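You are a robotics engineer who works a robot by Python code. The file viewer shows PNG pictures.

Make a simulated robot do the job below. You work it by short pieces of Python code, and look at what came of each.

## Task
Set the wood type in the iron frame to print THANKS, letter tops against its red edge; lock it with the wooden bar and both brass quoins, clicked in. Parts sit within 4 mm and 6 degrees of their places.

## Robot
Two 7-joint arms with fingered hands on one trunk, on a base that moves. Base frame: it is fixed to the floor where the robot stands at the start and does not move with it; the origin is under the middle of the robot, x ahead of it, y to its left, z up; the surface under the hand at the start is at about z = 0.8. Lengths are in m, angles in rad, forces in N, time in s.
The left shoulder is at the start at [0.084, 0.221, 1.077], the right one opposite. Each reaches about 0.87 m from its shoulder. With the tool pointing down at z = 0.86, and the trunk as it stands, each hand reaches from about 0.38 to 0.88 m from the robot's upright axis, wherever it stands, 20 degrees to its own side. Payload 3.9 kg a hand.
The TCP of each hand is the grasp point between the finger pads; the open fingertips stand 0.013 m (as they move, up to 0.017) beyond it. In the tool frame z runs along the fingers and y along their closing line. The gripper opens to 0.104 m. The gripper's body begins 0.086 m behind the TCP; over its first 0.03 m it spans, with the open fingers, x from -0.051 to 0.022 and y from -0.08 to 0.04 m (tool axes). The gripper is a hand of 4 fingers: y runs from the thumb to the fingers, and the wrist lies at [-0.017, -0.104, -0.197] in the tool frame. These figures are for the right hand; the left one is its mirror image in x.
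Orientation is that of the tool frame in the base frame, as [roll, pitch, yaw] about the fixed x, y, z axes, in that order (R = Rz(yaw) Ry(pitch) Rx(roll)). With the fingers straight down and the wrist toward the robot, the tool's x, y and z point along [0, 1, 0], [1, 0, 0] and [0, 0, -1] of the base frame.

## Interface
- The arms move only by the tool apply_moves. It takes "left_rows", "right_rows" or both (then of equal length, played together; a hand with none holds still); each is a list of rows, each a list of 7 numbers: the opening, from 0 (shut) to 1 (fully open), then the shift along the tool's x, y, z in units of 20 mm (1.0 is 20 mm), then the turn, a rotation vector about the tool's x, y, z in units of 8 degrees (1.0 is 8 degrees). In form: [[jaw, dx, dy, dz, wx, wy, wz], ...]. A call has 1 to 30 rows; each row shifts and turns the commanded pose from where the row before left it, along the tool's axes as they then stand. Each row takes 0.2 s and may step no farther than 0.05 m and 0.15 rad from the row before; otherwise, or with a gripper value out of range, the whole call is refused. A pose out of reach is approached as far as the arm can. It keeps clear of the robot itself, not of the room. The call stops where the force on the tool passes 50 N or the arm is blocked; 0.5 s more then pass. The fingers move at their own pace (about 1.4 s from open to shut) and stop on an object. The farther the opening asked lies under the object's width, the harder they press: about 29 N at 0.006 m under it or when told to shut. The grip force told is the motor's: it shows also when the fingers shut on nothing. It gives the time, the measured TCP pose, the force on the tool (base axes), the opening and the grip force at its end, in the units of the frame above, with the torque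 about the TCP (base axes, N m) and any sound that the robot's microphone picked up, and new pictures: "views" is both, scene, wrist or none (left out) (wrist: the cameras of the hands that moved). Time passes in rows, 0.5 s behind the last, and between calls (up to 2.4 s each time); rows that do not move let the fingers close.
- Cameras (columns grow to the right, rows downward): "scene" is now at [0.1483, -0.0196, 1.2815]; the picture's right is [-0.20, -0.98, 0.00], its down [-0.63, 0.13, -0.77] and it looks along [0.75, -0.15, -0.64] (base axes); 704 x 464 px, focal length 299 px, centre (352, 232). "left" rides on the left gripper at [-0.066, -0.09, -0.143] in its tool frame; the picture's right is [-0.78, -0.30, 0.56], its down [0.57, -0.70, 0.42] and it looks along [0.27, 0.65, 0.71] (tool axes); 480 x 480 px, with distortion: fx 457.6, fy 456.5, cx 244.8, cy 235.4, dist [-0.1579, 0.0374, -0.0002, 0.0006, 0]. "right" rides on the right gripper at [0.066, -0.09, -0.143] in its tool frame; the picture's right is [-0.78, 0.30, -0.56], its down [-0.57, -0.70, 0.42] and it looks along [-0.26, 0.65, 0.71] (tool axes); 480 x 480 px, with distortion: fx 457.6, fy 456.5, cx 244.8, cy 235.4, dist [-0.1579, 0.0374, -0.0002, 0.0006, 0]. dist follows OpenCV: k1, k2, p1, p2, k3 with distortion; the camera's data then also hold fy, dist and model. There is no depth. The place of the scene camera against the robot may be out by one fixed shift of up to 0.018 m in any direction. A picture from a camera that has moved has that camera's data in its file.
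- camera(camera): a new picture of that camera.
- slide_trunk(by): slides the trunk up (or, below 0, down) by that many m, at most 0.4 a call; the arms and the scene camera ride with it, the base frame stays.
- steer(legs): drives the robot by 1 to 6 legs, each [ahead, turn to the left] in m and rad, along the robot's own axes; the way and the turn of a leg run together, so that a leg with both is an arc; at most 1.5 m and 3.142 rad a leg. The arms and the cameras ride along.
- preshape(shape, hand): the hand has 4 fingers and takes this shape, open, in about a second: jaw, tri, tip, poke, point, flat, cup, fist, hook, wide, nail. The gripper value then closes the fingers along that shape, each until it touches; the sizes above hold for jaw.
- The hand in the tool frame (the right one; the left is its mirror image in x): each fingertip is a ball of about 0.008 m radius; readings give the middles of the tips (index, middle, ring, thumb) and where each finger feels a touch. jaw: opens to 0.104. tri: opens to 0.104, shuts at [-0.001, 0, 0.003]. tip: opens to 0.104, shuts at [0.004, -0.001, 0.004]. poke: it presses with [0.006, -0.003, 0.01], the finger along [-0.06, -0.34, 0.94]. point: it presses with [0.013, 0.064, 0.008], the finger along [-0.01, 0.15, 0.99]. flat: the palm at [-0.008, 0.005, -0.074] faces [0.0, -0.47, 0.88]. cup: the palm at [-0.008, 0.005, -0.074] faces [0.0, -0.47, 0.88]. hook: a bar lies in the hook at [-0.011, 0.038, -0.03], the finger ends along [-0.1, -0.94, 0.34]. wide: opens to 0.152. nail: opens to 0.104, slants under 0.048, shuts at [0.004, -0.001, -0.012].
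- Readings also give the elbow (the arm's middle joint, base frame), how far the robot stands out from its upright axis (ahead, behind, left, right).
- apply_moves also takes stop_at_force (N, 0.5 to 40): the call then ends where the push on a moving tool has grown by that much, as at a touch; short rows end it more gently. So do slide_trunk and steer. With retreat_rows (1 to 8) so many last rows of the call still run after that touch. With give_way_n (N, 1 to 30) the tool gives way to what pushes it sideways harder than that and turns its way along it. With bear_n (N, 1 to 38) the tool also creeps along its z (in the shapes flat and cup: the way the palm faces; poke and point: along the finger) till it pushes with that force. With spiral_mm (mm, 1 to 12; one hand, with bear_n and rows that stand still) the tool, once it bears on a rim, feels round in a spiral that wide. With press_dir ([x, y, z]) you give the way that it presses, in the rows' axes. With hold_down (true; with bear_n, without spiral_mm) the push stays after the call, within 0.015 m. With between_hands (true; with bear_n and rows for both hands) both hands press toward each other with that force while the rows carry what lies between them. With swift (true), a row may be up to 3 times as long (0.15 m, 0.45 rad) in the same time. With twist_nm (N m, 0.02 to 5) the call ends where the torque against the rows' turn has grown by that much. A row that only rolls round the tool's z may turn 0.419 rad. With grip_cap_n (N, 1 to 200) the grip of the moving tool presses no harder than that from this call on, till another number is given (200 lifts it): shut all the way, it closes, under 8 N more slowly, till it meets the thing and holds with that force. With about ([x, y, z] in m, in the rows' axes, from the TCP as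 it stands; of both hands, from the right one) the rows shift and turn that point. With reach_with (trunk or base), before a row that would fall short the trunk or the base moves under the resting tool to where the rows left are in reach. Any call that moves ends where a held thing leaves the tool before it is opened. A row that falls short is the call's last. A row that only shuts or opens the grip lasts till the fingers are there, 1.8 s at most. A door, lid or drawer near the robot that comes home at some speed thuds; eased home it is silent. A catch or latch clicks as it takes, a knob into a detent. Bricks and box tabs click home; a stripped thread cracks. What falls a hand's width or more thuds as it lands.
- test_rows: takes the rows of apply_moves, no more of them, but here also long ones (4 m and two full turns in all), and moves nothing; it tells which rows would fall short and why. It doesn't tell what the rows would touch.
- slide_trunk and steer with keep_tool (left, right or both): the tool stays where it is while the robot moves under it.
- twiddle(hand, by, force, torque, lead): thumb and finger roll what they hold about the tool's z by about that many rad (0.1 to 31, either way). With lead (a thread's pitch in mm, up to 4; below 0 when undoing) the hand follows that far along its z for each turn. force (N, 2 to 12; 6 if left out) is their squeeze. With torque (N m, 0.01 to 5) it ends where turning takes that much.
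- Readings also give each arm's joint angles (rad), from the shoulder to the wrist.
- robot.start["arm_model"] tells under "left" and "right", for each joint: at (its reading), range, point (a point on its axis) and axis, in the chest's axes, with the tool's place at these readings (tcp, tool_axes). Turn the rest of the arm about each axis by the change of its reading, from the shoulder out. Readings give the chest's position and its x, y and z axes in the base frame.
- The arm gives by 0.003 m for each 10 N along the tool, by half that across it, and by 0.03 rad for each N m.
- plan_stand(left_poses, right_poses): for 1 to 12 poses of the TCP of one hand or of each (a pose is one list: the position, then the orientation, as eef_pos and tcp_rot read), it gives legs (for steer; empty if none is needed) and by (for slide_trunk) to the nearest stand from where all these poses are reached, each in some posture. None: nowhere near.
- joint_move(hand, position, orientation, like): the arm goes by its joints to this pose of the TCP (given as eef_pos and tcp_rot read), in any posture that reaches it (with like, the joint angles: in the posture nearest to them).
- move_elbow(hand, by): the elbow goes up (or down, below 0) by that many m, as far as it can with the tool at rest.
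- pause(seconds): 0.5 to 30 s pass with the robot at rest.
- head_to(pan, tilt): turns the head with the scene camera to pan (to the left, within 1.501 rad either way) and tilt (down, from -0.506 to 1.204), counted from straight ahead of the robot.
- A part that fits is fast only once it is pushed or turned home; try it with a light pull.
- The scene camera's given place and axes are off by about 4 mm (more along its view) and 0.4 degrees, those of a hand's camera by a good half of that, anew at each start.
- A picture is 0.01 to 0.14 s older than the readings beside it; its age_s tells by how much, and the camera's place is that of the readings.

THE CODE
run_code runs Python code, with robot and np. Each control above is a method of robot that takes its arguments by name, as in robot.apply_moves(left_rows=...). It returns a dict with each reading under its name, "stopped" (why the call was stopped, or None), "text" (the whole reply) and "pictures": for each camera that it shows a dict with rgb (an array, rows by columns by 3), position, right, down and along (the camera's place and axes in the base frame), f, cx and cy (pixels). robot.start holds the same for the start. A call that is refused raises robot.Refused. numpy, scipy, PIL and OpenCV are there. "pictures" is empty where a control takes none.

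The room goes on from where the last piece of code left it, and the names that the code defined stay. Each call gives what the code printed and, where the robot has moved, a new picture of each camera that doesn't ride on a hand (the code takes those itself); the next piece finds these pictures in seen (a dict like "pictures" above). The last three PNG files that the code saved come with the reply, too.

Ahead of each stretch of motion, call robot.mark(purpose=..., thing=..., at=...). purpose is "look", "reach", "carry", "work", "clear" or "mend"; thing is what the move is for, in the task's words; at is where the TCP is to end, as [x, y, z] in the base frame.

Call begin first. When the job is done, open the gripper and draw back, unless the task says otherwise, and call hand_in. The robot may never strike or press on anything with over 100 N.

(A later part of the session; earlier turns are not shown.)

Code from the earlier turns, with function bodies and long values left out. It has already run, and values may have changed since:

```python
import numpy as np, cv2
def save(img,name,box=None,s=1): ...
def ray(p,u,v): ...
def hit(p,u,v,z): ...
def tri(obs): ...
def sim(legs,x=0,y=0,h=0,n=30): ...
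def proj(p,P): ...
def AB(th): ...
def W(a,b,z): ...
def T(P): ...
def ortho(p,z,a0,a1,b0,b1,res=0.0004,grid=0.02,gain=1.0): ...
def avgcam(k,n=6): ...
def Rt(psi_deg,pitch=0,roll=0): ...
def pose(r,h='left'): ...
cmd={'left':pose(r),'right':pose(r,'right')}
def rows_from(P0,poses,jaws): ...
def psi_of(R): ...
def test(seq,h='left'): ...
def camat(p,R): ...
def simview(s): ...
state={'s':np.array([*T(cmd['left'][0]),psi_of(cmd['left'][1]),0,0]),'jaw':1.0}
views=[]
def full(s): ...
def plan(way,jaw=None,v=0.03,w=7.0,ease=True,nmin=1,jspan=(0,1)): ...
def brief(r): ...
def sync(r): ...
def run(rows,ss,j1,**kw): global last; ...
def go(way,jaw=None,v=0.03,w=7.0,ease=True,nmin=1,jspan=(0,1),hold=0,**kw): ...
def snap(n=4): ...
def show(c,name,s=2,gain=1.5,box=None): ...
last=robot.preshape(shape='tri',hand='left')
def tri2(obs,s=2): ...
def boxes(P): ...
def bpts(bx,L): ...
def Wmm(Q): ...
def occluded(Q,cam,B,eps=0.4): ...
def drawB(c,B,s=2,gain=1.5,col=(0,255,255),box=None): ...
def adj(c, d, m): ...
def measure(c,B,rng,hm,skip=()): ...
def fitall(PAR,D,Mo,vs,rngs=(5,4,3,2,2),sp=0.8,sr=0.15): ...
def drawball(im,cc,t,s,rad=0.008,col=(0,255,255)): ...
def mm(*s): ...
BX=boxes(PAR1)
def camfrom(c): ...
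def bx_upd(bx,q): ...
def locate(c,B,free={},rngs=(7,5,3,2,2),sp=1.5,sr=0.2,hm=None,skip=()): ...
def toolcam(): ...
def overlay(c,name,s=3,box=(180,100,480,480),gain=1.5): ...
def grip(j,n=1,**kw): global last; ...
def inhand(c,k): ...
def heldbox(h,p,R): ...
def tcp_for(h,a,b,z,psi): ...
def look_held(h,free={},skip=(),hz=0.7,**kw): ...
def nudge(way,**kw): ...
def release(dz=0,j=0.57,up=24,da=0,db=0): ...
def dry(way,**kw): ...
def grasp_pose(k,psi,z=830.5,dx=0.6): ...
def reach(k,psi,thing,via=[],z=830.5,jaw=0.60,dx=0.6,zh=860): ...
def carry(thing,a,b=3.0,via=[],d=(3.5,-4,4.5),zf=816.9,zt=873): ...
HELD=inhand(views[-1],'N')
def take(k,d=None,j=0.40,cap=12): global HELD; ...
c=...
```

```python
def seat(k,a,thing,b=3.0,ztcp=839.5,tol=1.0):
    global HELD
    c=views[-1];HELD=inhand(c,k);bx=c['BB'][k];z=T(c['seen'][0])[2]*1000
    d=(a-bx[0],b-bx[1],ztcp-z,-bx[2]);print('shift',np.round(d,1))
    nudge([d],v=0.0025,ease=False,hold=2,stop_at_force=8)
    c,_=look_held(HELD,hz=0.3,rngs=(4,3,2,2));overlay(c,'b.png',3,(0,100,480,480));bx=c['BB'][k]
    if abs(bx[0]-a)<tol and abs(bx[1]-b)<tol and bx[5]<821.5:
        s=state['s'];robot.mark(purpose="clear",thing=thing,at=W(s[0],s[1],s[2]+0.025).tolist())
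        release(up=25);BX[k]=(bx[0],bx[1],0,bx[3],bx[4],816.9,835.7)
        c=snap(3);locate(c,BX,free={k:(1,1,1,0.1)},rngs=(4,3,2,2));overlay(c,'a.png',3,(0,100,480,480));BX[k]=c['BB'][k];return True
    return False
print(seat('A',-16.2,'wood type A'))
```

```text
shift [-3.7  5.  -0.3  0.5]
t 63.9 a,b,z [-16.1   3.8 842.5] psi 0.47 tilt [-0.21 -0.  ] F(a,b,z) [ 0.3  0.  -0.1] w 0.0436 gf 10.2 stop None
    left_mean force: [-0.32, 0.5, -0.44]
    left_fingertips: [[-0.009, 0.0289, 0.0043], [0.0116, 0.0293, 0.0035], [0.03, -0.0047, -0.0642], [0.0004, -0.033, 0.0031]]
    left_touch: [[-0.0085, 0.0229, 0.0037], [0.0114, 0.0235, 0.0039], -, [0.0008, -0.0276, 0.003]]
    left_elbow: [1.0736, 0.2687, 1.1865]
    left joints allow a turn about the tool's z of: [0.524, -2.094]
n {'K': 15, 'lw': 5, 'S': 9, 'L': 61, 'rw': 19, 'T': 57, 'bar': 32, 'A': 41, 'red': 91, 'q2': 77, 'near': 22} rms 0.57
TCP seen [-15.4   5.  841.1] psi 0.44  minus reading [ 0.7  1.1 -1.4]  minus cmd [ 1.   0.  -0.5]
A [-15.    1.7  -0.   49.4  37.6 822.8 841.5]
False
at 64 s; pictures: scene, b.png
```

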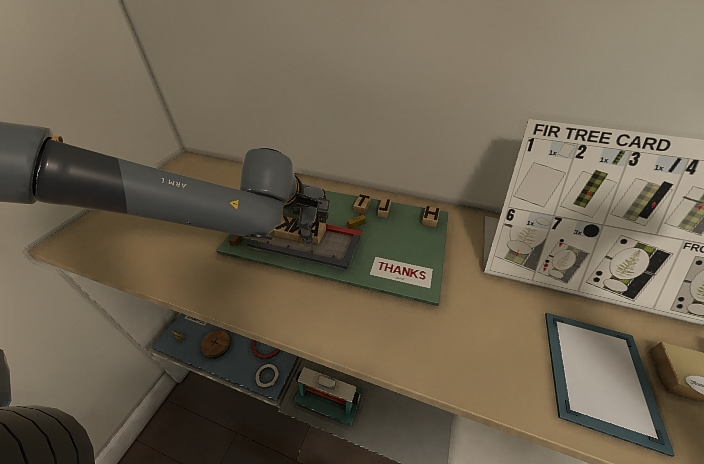

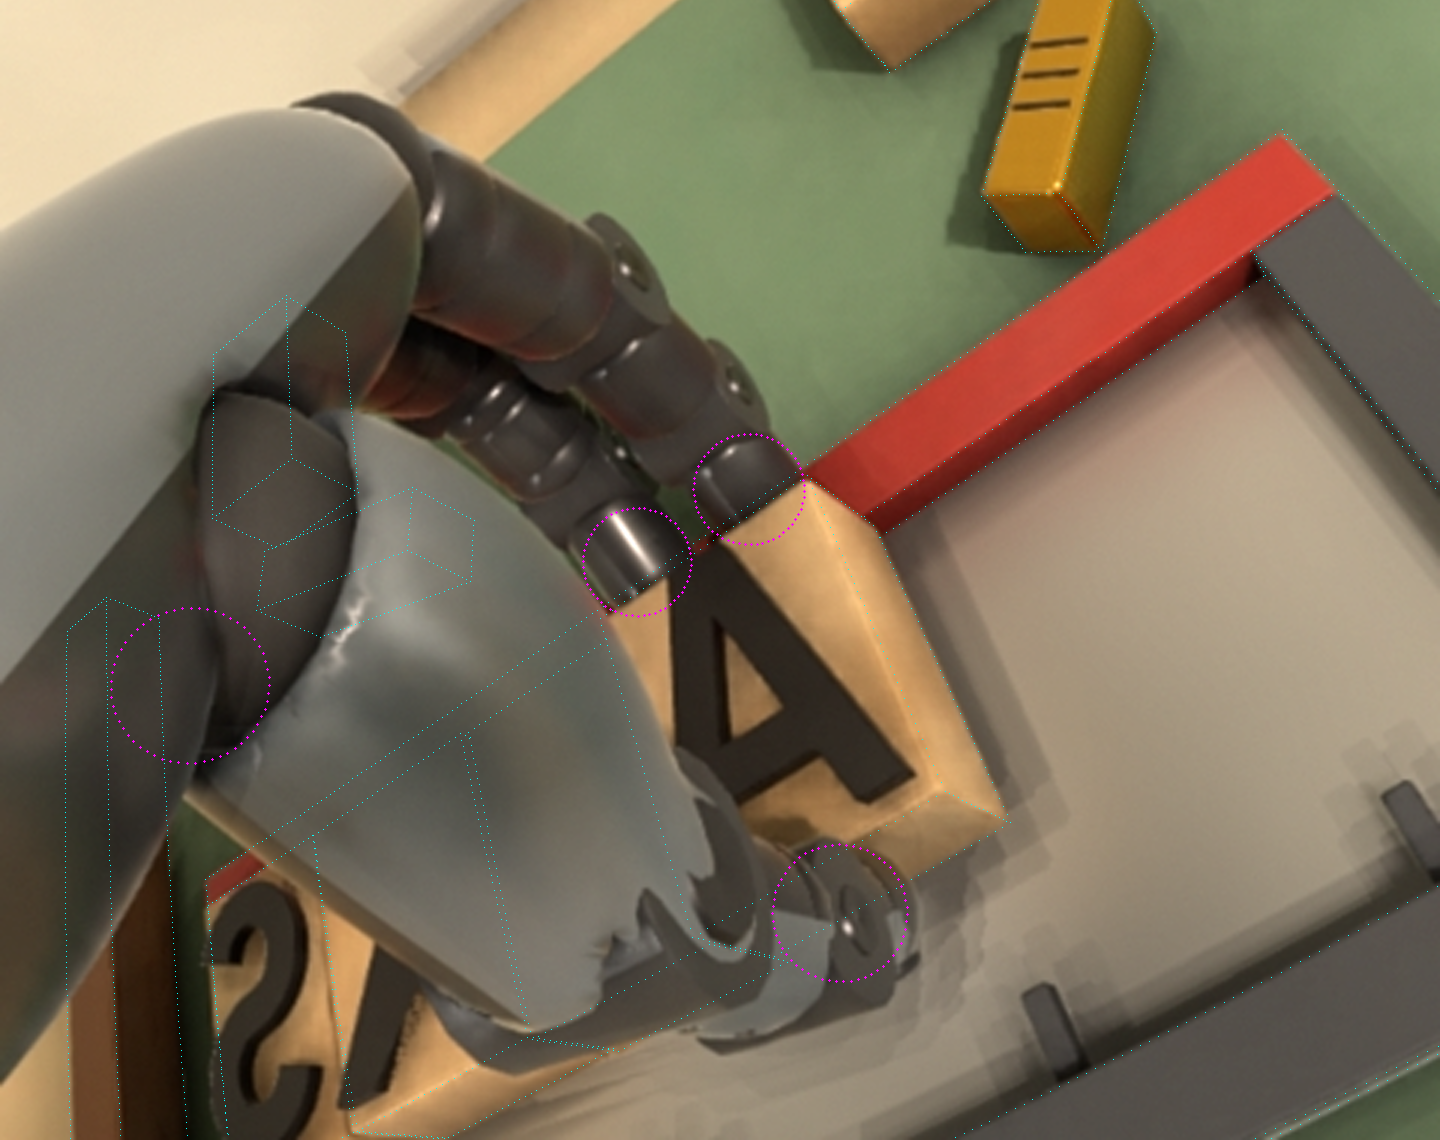

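```python
def look_held(h,free={},skip=(),hz=0.3,**kw):
    c=snap(3);B=dict(BX);B[h['k']]=heldbox(h,*c['tcp'])
    kw.setdefault('rngs',(6,4,3,2,2))
    locate(c,B,free={h['k']:(3,3,1.5,2),**free},skip=skip,**kw)
    # slide the held box along the view ray to its known height in the hand
    bx=c['BB'][h['k']];ref=heldbox(h,*c['seen']);cam=T(c['cc']['position'])*1000;m=np.array([bx[0],bx[1],bx[5]+9]);d=m-cam;m=m+d*(ref[5]-bx[5])/d[2]
    c['BB'][h['k']]=(m[0],m[1],bx[2],bx[3],bx[4],ref[5],ref[6]);print('HELD at',np.round(c['BB'][h['k']],1),'rigid',np.round(ref[:3],1))
    return c,None
HELD['off'][1]=-0.0020;HELD['off'][2]=0.0203
nudge([(-0.8,0.2,-1.7)],v=0.0025,ease=False,hold=2,stop_at_force=8)
c,_=look_held(HELD)
bx=c['BB']['A']
if bx[5]<820.6 and abs(bx[1]-3)<1.2 and bx[0]<-15:
    s=state['s'];robot.mark(purpose="clear",thing='wood type A',at=W(s[0],s[1],s[2]+0.025).tolist())
    release(up=25);BX['A']=(bx[0],bx[1],0,bx[3],bx[4],816.9,835.7)
    c=snap(3);locate(c,BX,free={'A':(1,1,1,0.1)},rngs=(4,3,2,2));overlay(c,'a.png',3,(0,100,480,480));BX['A']=c['BB']['A']
```

```text
t 64.7 a,b,z [-15.4   4.9 837.8] psi 0.47 tilt [-0.21 -0.  ] F(a,b,z) [ 1.8 -0.8  0.9] w 0.0436 gf 10.0 stop None
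    left_mean force: [-1.32, 1.09, 0.48]
    left_fingertips: [[-0.0099, 0.0282, 0.0047], [0.0116, 0.0293, 0.0035], [0.03, -0.0047, -0.0642], [0.0004, -0.033, 0.0031]]
    left_touch: [[-0.0086, 0.0226, 0.0041], [0.0106, 0.0229, 0.0055], -, [-0.0005, -0.0272, 0.0029]]
    left_elbow: [1.0754, 0.2667, 1.1857]
    left joints allow a turn about the tool's z of: [0.524, -2.094]
n {'K': 17, 'lw': 5, 'S': 10, 'L': 52, 'rw': 20, 'T': 55, 'bar': 35, 'A': 41, 'red': 91, 'q2': 78, 'near': 22} rms 0.54
TCP seen [-15.4   5.6 839.3] psi 0.45  minus reading [-0.   0.6  1.5]  minus cmd [ 1.8  0.4 -0.7]
A [-16.1   3.4  -0.2  49.4  37.6 817.5 836.3]
HELD at [-15.4   2.6  -0.2  49.4  37.6 819.  837.7] rigid [-15.4   3.6  -0. ]
t 66.6 a,b,z [-17.7   5.5 863.8] psi 0.41 tilt [-0.21 -0.06] F(a,b,z) [-0.5 -0.1  0.4] w 0.0588 gf 0.1 stop None
    left_fingertips: [[-0.0098, 0.0376, 0.0048], [0.0113, 0.0367, 0.0044], [0.0304, -0.0067, -0.0534], [-0.0005, -0.0389, 0.0035]]
    left_elbow: [1.072, 0.2744, 1.1897]
    left joints allow a turn about the tool's z of: [0.524, -2.618]
n {'K': 1, 'lw': 8, 'S': 1, 'L': 64, 'rw': 14, 'N': 8, 'T': 53, 'bar': 52, 'A': 61, 'red': 105, 'q2': 78, 'near': 22} rms 0.50
TCP seen [-16.5   5.4 864.5] psi 0.35  minus reading [ 1.1 -0.   0.7]  minus cmd [ 0.7  0.3 -0.4]
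A [-15.8   3.    0.1  49.4  37.6 816.9 835.7]
at 67 s; pictures: scene, a.png
```

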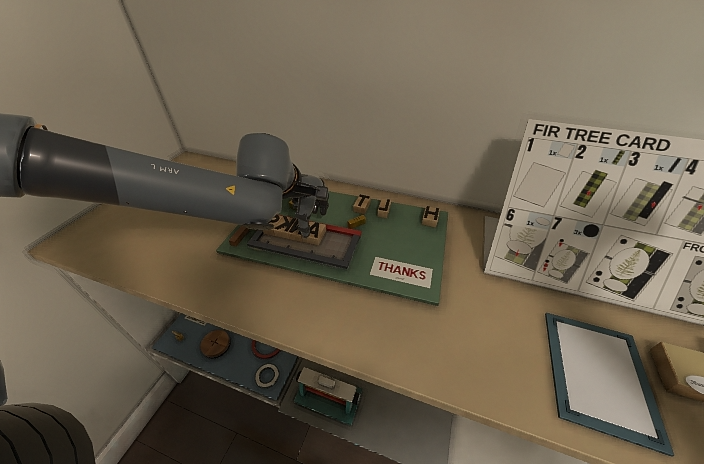

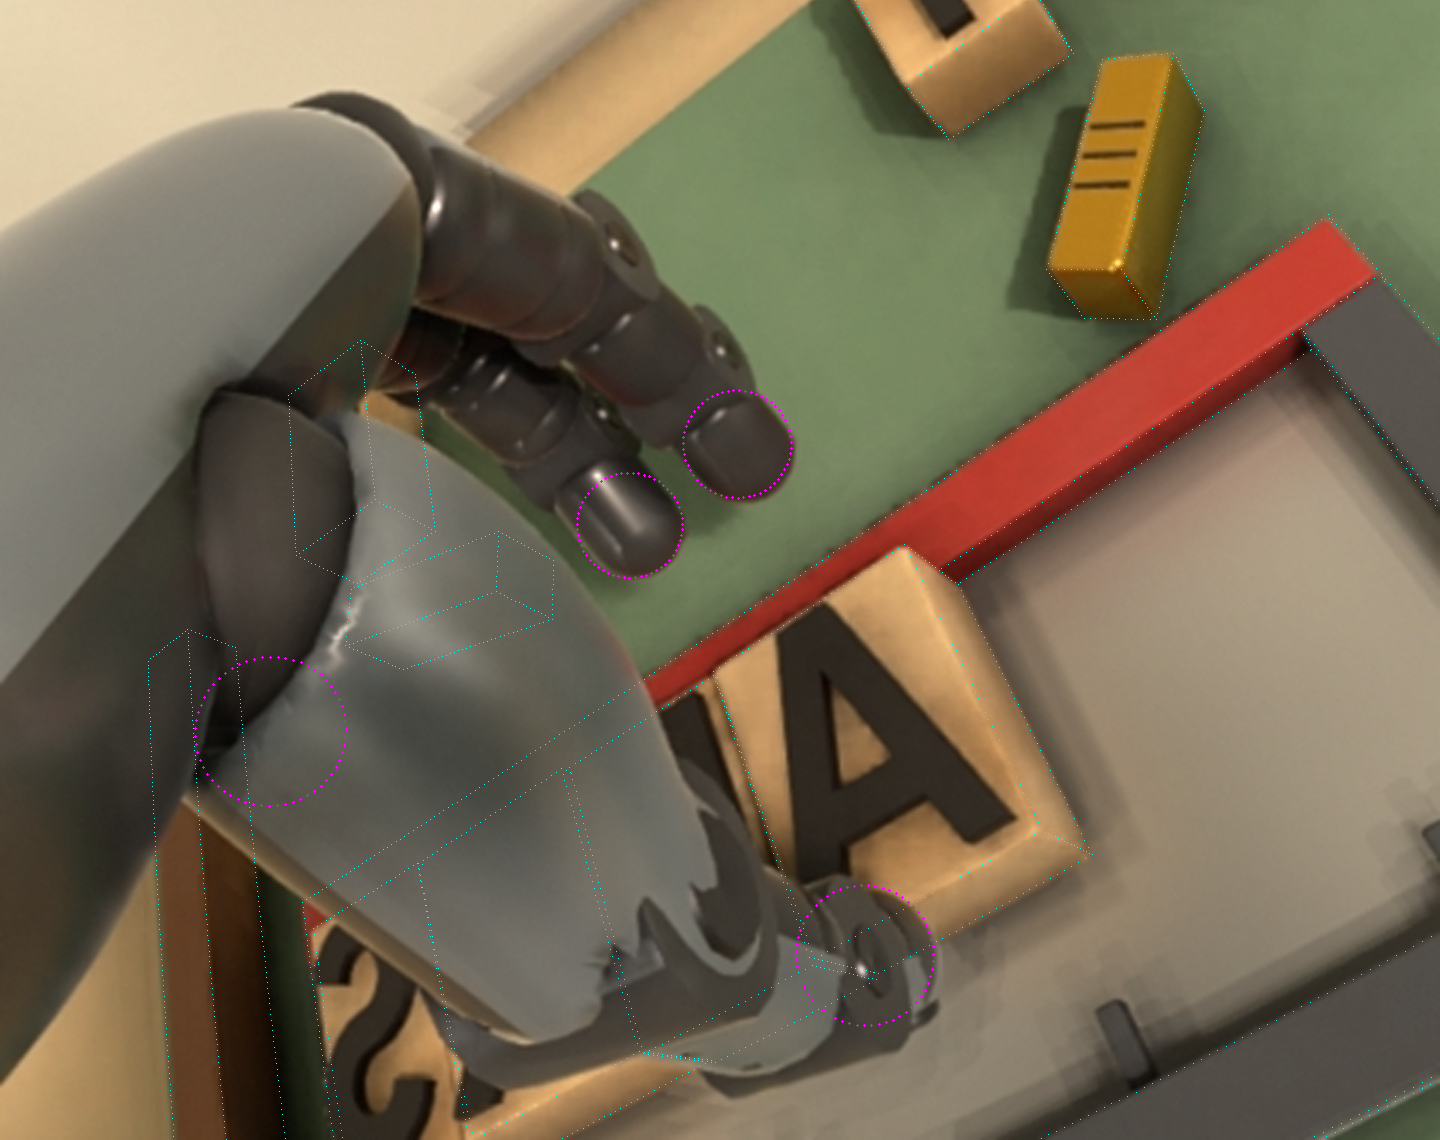

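```python
def reach(k,psi,thing,via=[],z=830.8,jaw=0.60,dx=0.6,zh=860,bias=(-1.5,-0.7,0)):
    q=grasp_pose(k,psi,z,dx)
    robot.mark(purpose="reach",thing=thing,at=Wmm(q).tolist());q=q+bias
    go(via+[mm(q[0],q[1],zh,psi),mm(q[0],q[1],q[2]+10,psi),mm(*q,psi)],jaw=jaw,v=0.034,jspan=(0,0.6),hold=1)
    c=snap(3);locate(c,BX,free={k:(0.5,0.5,0.5,0.1)});overlay(c,'a.png',4,(150,150,480,480));h=inhand(c,k);print('offset in tool mm',(h['off']*1000).round(1),'dy',round(h['dy'],1));return c,h
c,h=reach('H',-1.7,'wood type H',via=[mm(120,85,872,-1)])
```

```text
t 69.4 a,b,z [228.9 140.4 830. ] psi -1.53 tilt [-0.21 -0.11] F(a,b,z) [ 0.4 -1.1  0.1] w 0.0609 gf 0.1 stop None
    left_fingertips: [[-0.0097, 0.0379, 0.0041], [0.0115, 0.0388, 0.0032], [0.0304, -0.0067, -0.0534], [-0.0005, -0.0389, 0.0035]]
    left_elbow: [1.0082, 0.0251, 1.1469]
    left joints allow a turn about the tool's z of: [1.222, -1.047]
n {'H': 44, 'L': 25, 'T': 18} rms 0.54
TCP seen [228.5 141.  829. ] psi -1.51  minus reading [-0.4  0.6 -1. ]  minus cmd [ 1.2 -0.1 -1.8]
H [228.2 141.8  -1.9  49.4  34.  811.3 830. ]
offset in tool mm [ 0.4  0.7 17.8] dy -0.4
at 69 s; pictures: scene, a.png
```

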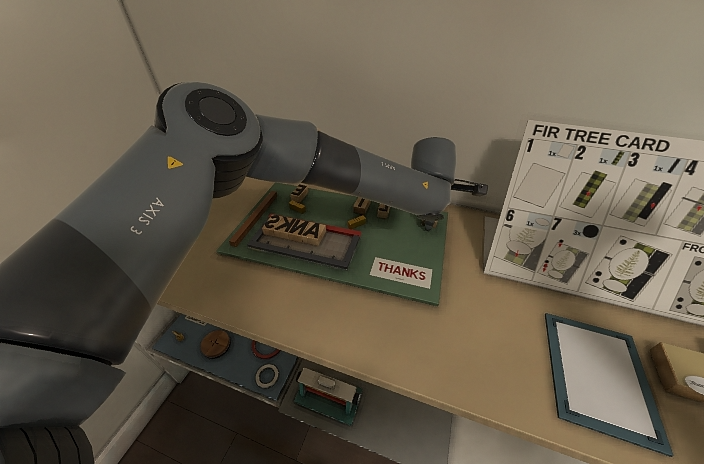

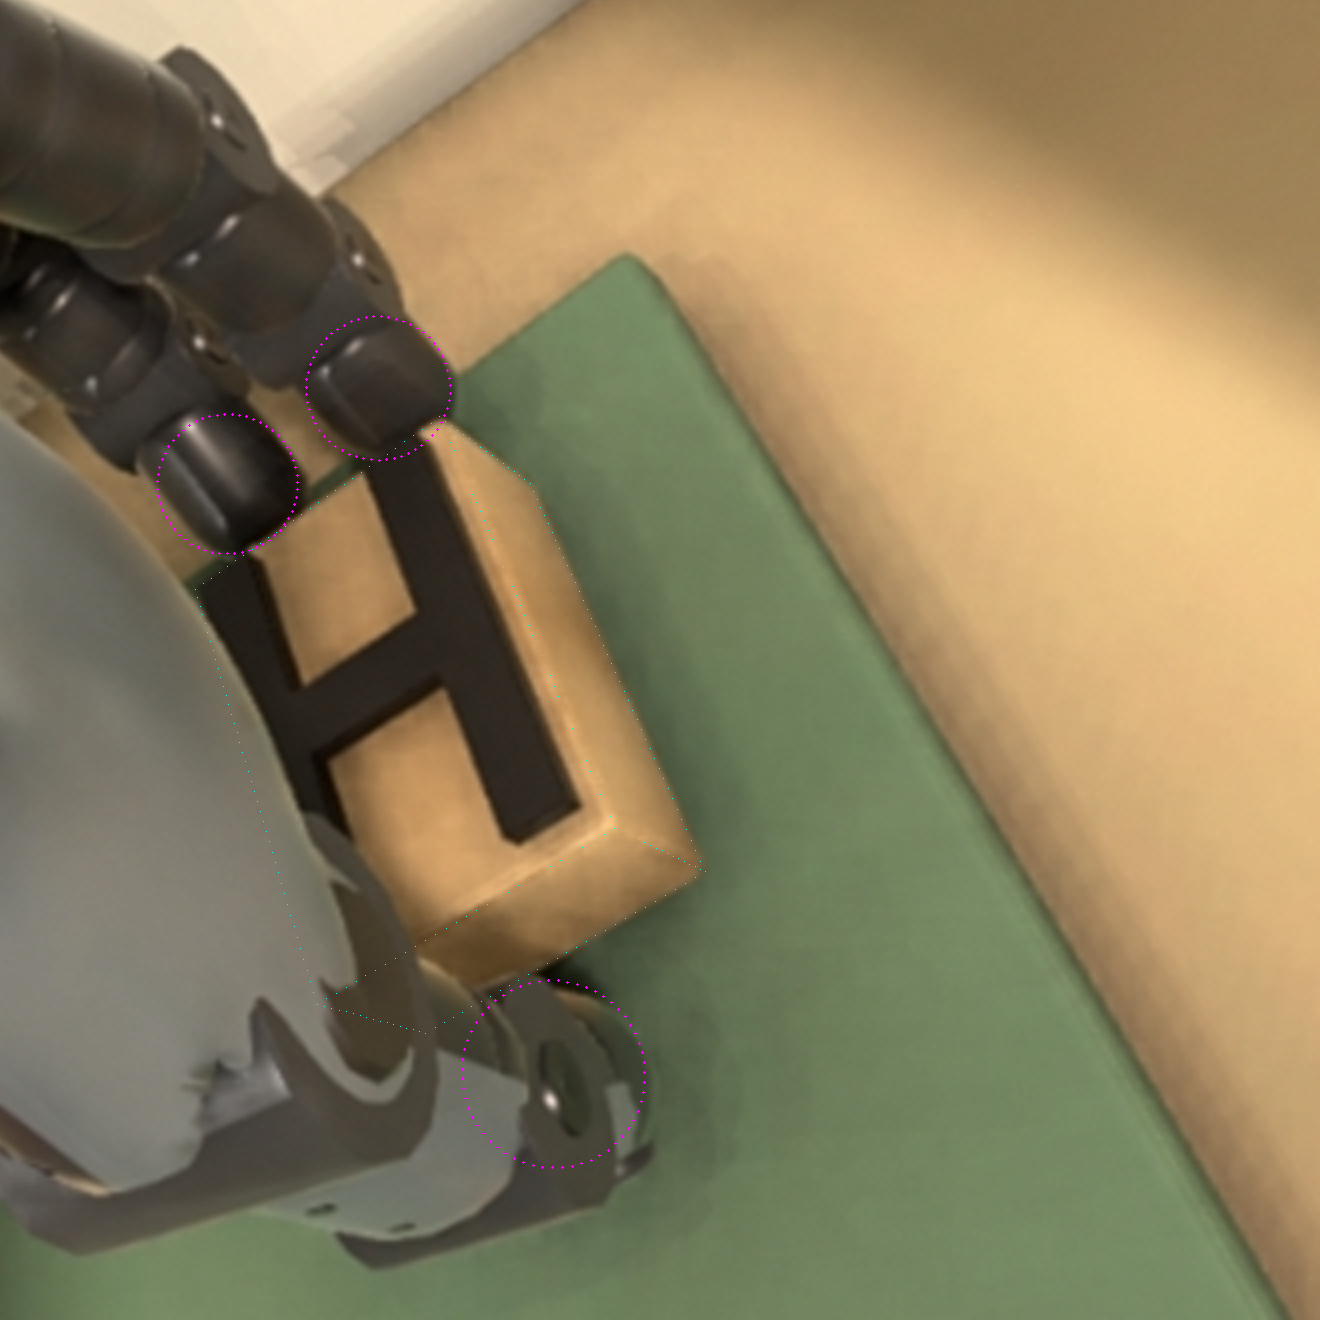

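```python
take('H',(0,1.5,1.6))
if last['left_grip_width']>0.040 and last['left_grip_force']>5 and sum(t is not None for t in last['left_touch'])==3:
    c=carry('wood type H',20.1,d=(3.0,-5,4.5))
```

```text
t 71.1 a,b,z [228.1 143.  831.2] psi -1.53 tilt [-0.21 -0.11] F(a,b,z) [ 0.2 -0.2  0.6] w 0.0441 gf 11.7 stop None
    left_fingertips: [[-0.0088, 0.03, 0.0036], [0.0113, 0.03, 0.0039], [0.0308, -0.0065, -0.0582], [0.0001, -0.0318, 0.0026]]
    left_touch: [[-0.0087, 0.0238, 0.0036], [0.0106, 0.024, 0.0042], -, [0.0001, -0.0257, 0.003]]
    left_elbow: [1.0066, 0.0229, 1.1453]
    left joints allow a turn about the tool's z of: [1.222, -1.047]
n {'H': 39, 'L': 26, 'T': 16} rms 0.47
TCP seen [228.9 143.3 831.8] psi -1.44  minus reading [0.8 0.3 0.6]  minus cmd [ 1.5  0.7 -0.6]
H [228.2 141.9  -1.5  49.4  34.  811.3 830. ]
offset in tool mm [ 0.6 -1.6 20.5] dy -0.0
t 73.7 a,b,z [ 24.8  -0.3 839.7] psi 0.01 tilt [-0.21 -0.23] F(a,b,z) [-0.5  1.1 -0.9] w 0.044 gf 11.9 stop None
    left_fingertips: [[-0.0088, 0.03, 0.0036], [0.0113, 0.03, 0.0039], [0.03, -0.0037, -0.0644], [0.0001, -0.0318, 0.0026]]
    left_touch: [[-0.0096, 0.0239, 0.0042], [0.0109, 0.0248, 0.0038], -, [-0.0007, -0.0261, 0.0036]]
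    left_elbow: [1.0802, 0.2419, 1.1855]
    left joints allow a turn about the tool's z of: [0.524, -2.443]
n {'K': 7, 'H': 48, 'S': 6, 'L': 51, 'rw': 51, 'N': 13, 'T': 73, 'bar': 3, 'red': 50, 'q2': 66, 'near': 23} rms 0.60
TCP seen [ 25.9   1.1 839.2] psi -0.14  minus reading [ 1.1  1.4 -0.5]  minus cmd [ 2.1  1.5 -2.7]
H [ 25.4  -1.2  -0.3  49.4  34.  820.6 839.4]
HELD at [ 24.6  -0.   -0.3  49.4  34.  818.6 837.4] rigid [25.3 -0.3 -0.2]
[ 1.4 -1.3 20.5] -0.1
at 74 s; pictures: scene, b.png, a.png
```

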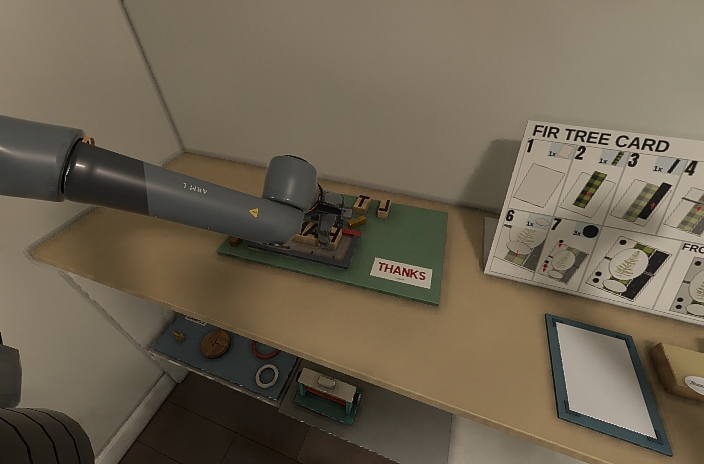

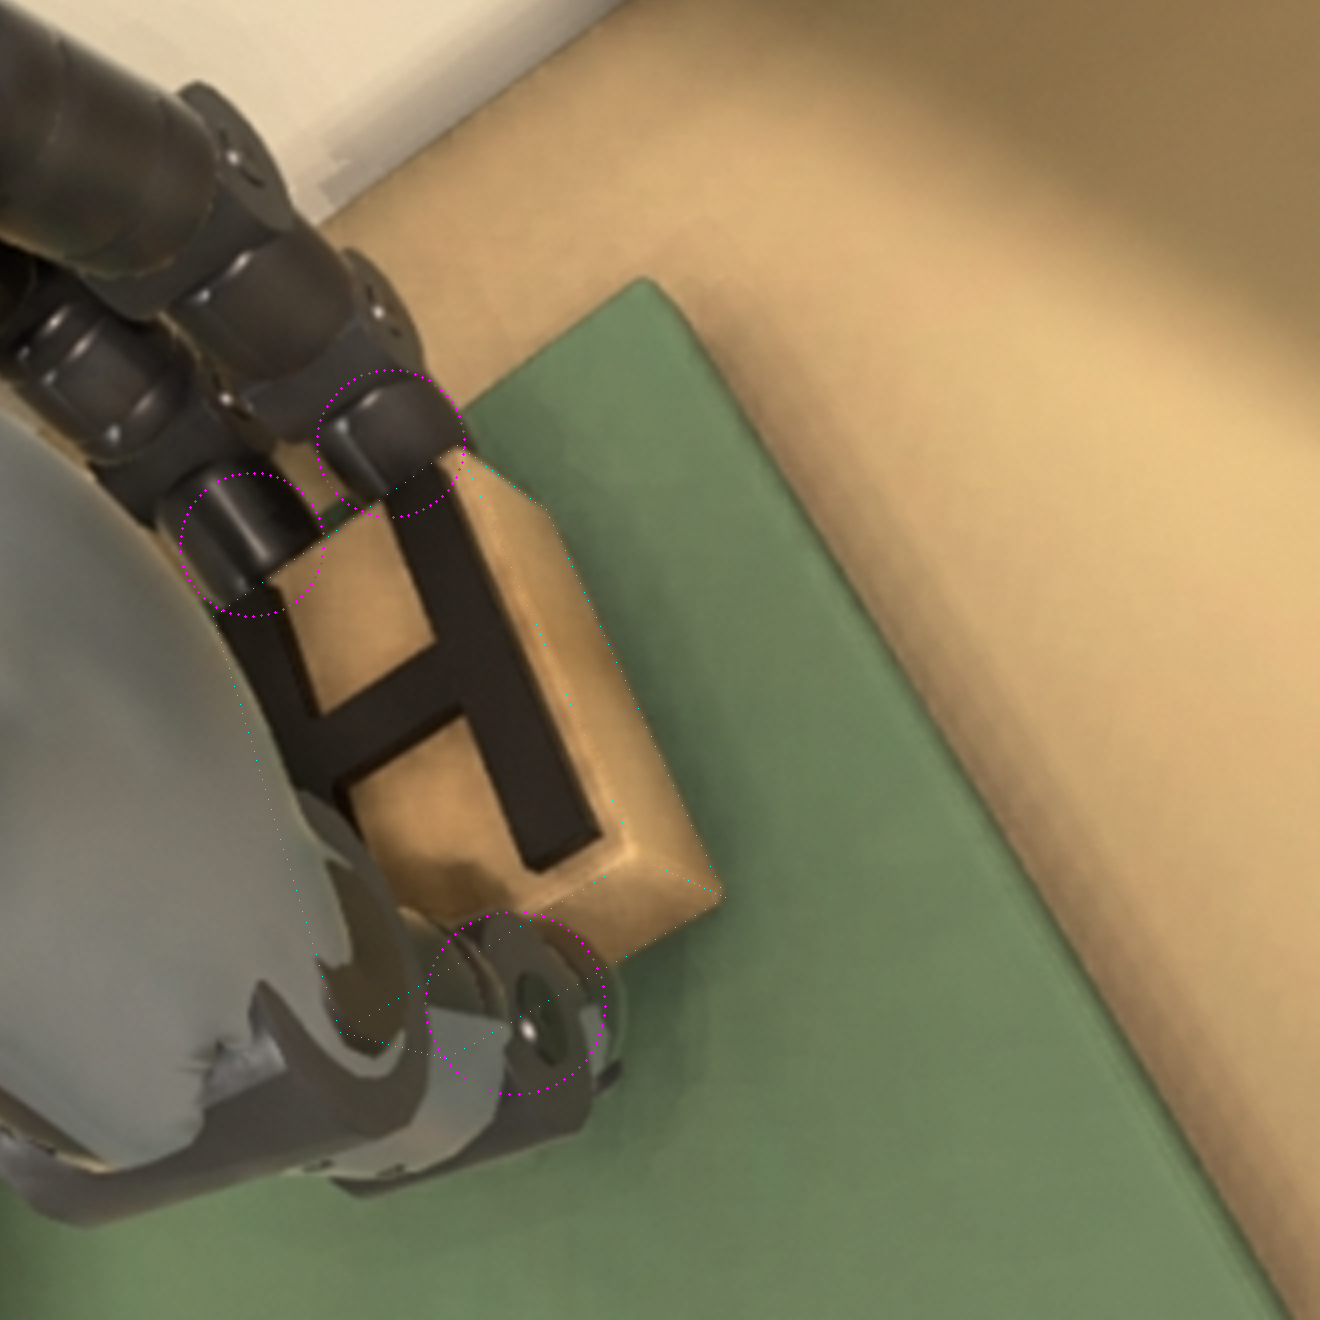

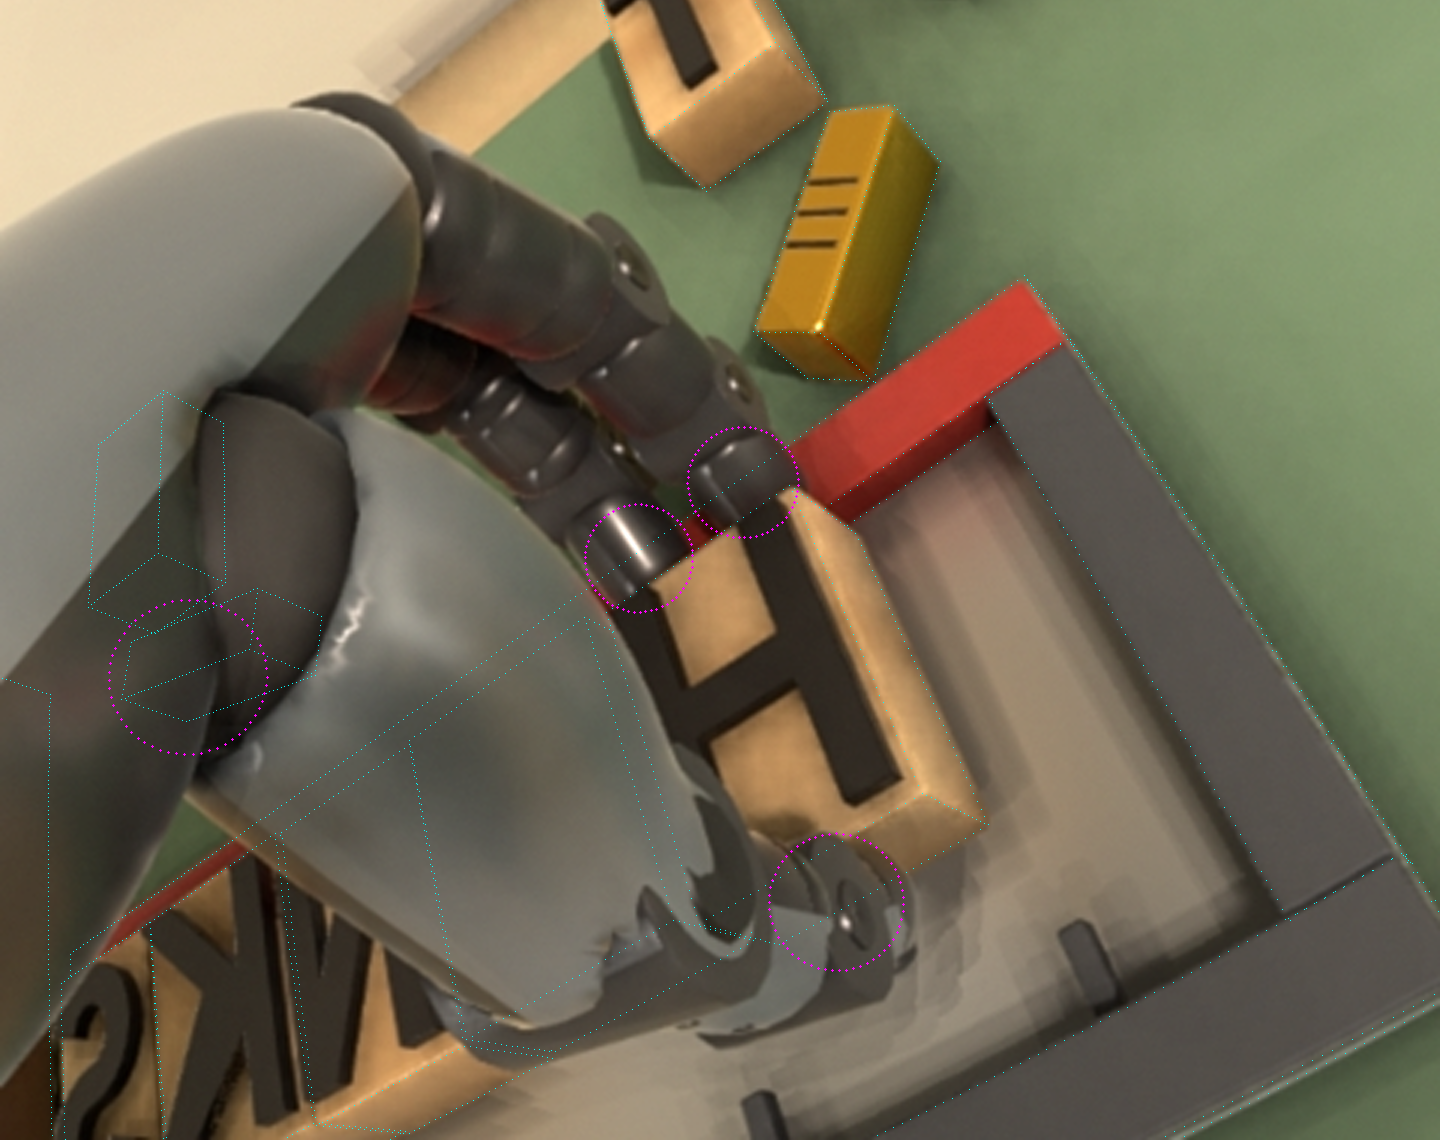

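```python
def finish(k,a,thing,b=3.0,tol=1.1):
    c,_=look_held(HELD);overlay(c,'b.png',3,(0,100,480,480));bx=c['BB'][k]
    if abs(bx[0]-a)<tol and abs(bx[1]-b)<1.2 and bx[5]<820.8:
        s=state['s'];robot.mark(purpose="clear",thing=thing,at=W(s[0],s[1],s[2]+0.025).tolist())
        release(up=25);BX[k]=(bx[0],bx[1],0,bx[3],bx[4],816.9,835.7)
        c=snap(3);locate(c,BX,free={k:(1,1,1,0.1)},rngs=(4,3,2,2));overlay(c,'a.png',3,(0,100,480,480));BX[k]=c['BB'][k];return True
    return False
nudge([(-5.6,3.3,-0.2,0.2)],v=0.0025,ease=False,hold=2,stop_at_force=8)
print(finish('H',20.0,'wood type H'))
```

```text
t 74.9 a,b,z [ 20.8   3.4 839.4] psi 0.01 tilt [-0.21 -0.34] F(a,b,z) [ 1.6 -0.7  0. ] w 0.044 gf 11.8 stop None
    left_mean force: [-0.68, -0.28, 0.07]
    left_fingertips: [[-0.0088, 0.03, 0.0036], [0.0113, 0.03, 0.0039], [0.03, -0.0037, -0.0644], [0.0001, -0.0318, 0.0026]]
    left_touch: [[-0.0094, 0.0233, 0.0037], [0.0107, 0.0243, 0.0037], -, [0.0001, -0.0265, 0.0029]]
    left_elbow: [1.0792, 0.2467, 1.1861]
    left joints allow a turn about the tool's z of: [0.524, -2.618]
n {'K': 8, 'H': 50, 'S': 9, 'L': 58, 'rw': 51, 'N': 9, 'T': 68, 'bar': 7, 'red': 58, 'q2': 77, 'near': 22} rms 0.56
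TCP seen [ 20.8   3.8 840.1] psi -0.05  minus reading [0.  0.5 0.7]  minus cmd [ 2.6  0.9 -1.7]
H [ 20.3   1.9  -0.2  49.4  34.  820.8 839.5]
HELD at [ 19.7   2.6  -0.2  49.4  34.  819.5 838.3] rigid [20.2  2.3 -0.1]
t 76.7 a,b,z [ 17.2   2.6 866.7] psi 0.01 tilt [-0.32 -0.34] F(a,b,z) [ 0.4 -0.   0.2] w 0.0585 gf 0.1 stop None
    left_fingertips: [[-0.0104, 0.0371, 0.0046], [0.0109, 0.0369, 0.0037], [0.0303, -0.0072, -0.0545], [0.0007, -0.0397, 0.0025]]
    left_elbow: [1.0727, 0.2541, 1.1959]
    left joints allow a turn about the tool's z of: [0.524, -2.094]
n {'K': 10, 'H': 53, 'lw': 7, 'S': 15, 'L': 59, 'rw': 39, 'N': 2, 'T': 70, 'bar': 42, 'A': 3, 'red': 79, 'q2': 77, 'near': 26} rms 0.56
TCP seen [ 18.7   2.5 865.8] psi 0.03  minus reading [ 1.4 -0.1 -0.9]  minus cmd [ 0.5 -0.4 -0.9]
H [ 20.1   2.8  -0.2  49.4  34.  816.9 835.7]
True
at 77 s; pictures: scene, b.png, a.png
```

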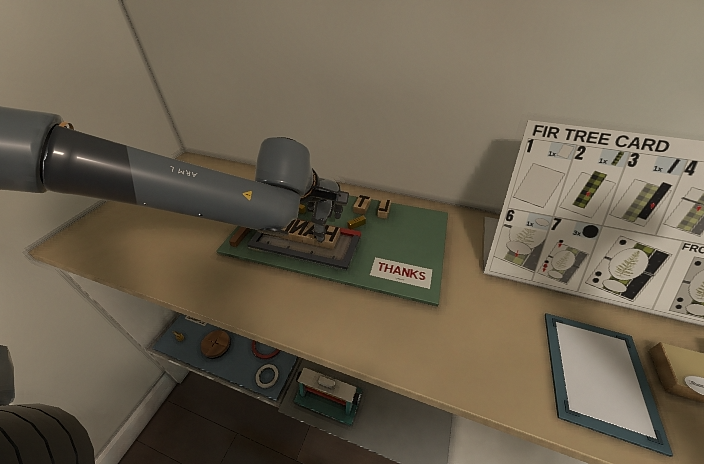

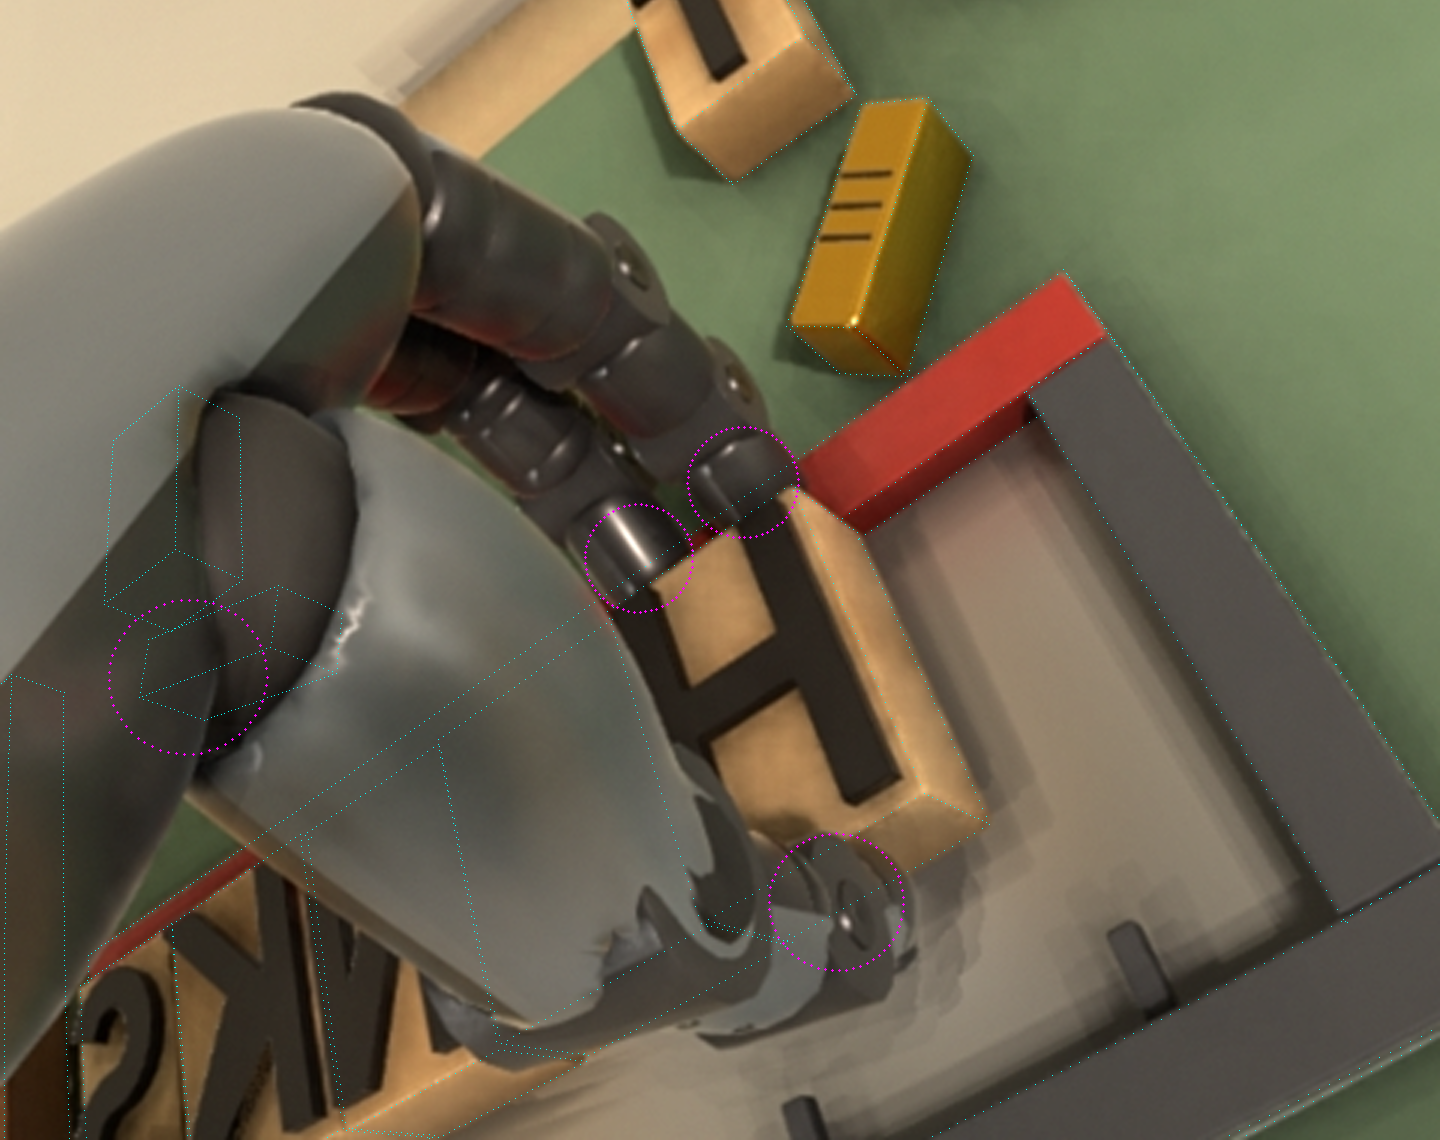

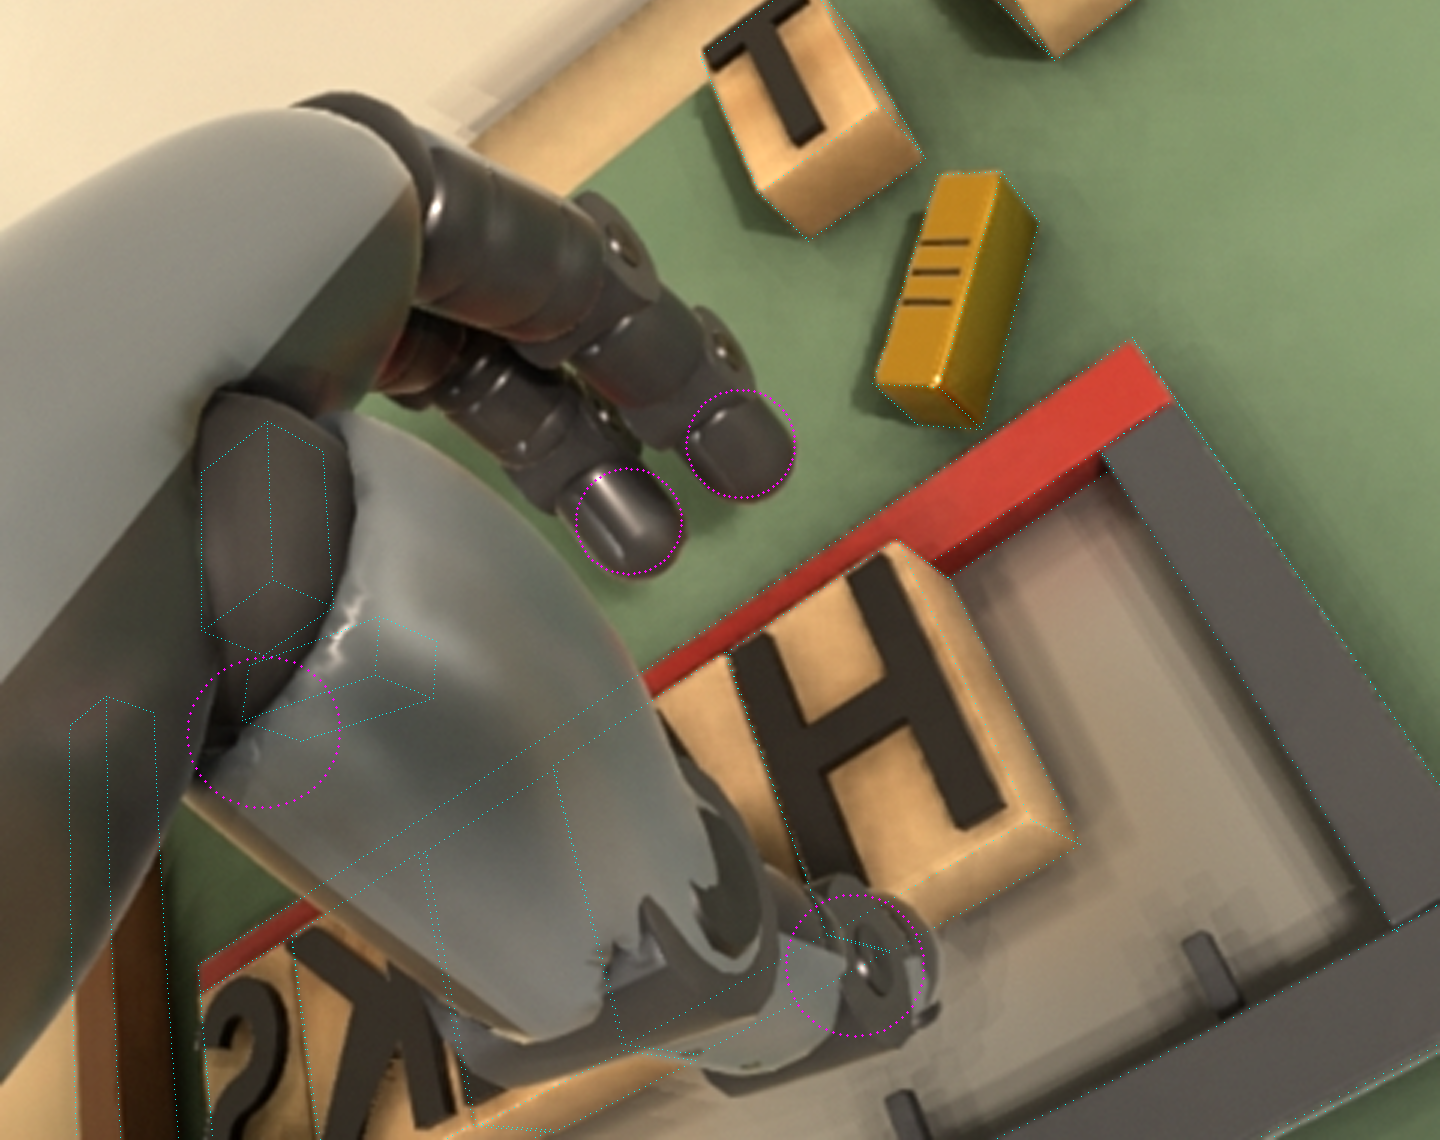

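```python
c,h=reach('T',-2.7,'wood type T',via=[mm(42,85,870,-1.5)],z=831.5,bias=(-1.2,0.5,0))
```

```text
t 78.6 a,b,z [ 57.2 141.5 830.8] psi -2.80 tilt [-0.26  0.06] F(a,b,z) [ 0.3 -0.5  0.7] w 0.0615 gf 0.0 stop None
    left_fingertips: [[-0.0109, 0.0388, 0.0043], [0.0113, 0.0386, 0.0043], [0.0303, -0.0072, -0.0545], [-0.0001, -0.0398, 0.0027]]
    left_elbow: [1.0645, 0.1187, 1.1634]
    left joints allow a turn about the tool's z of: [0.349, -1.571]
n {'T': 48, 'L': 55, 'q2': 34, 'E': 13} rms 0.63
TCP seen [ 57.9 141.5 831.9] psi -2.94  minus reading [ 0.7 -0.   1.1]  minus cmd [ 1.2 -0.9  0.4]
T [ 56.9 141.6  -3.2  49.4  29.8 811.3 830. ]
offset in tool mm [ 1.  -0.2 20.6] dy -0.2
at 79 s; pictures: scene, a.png
```

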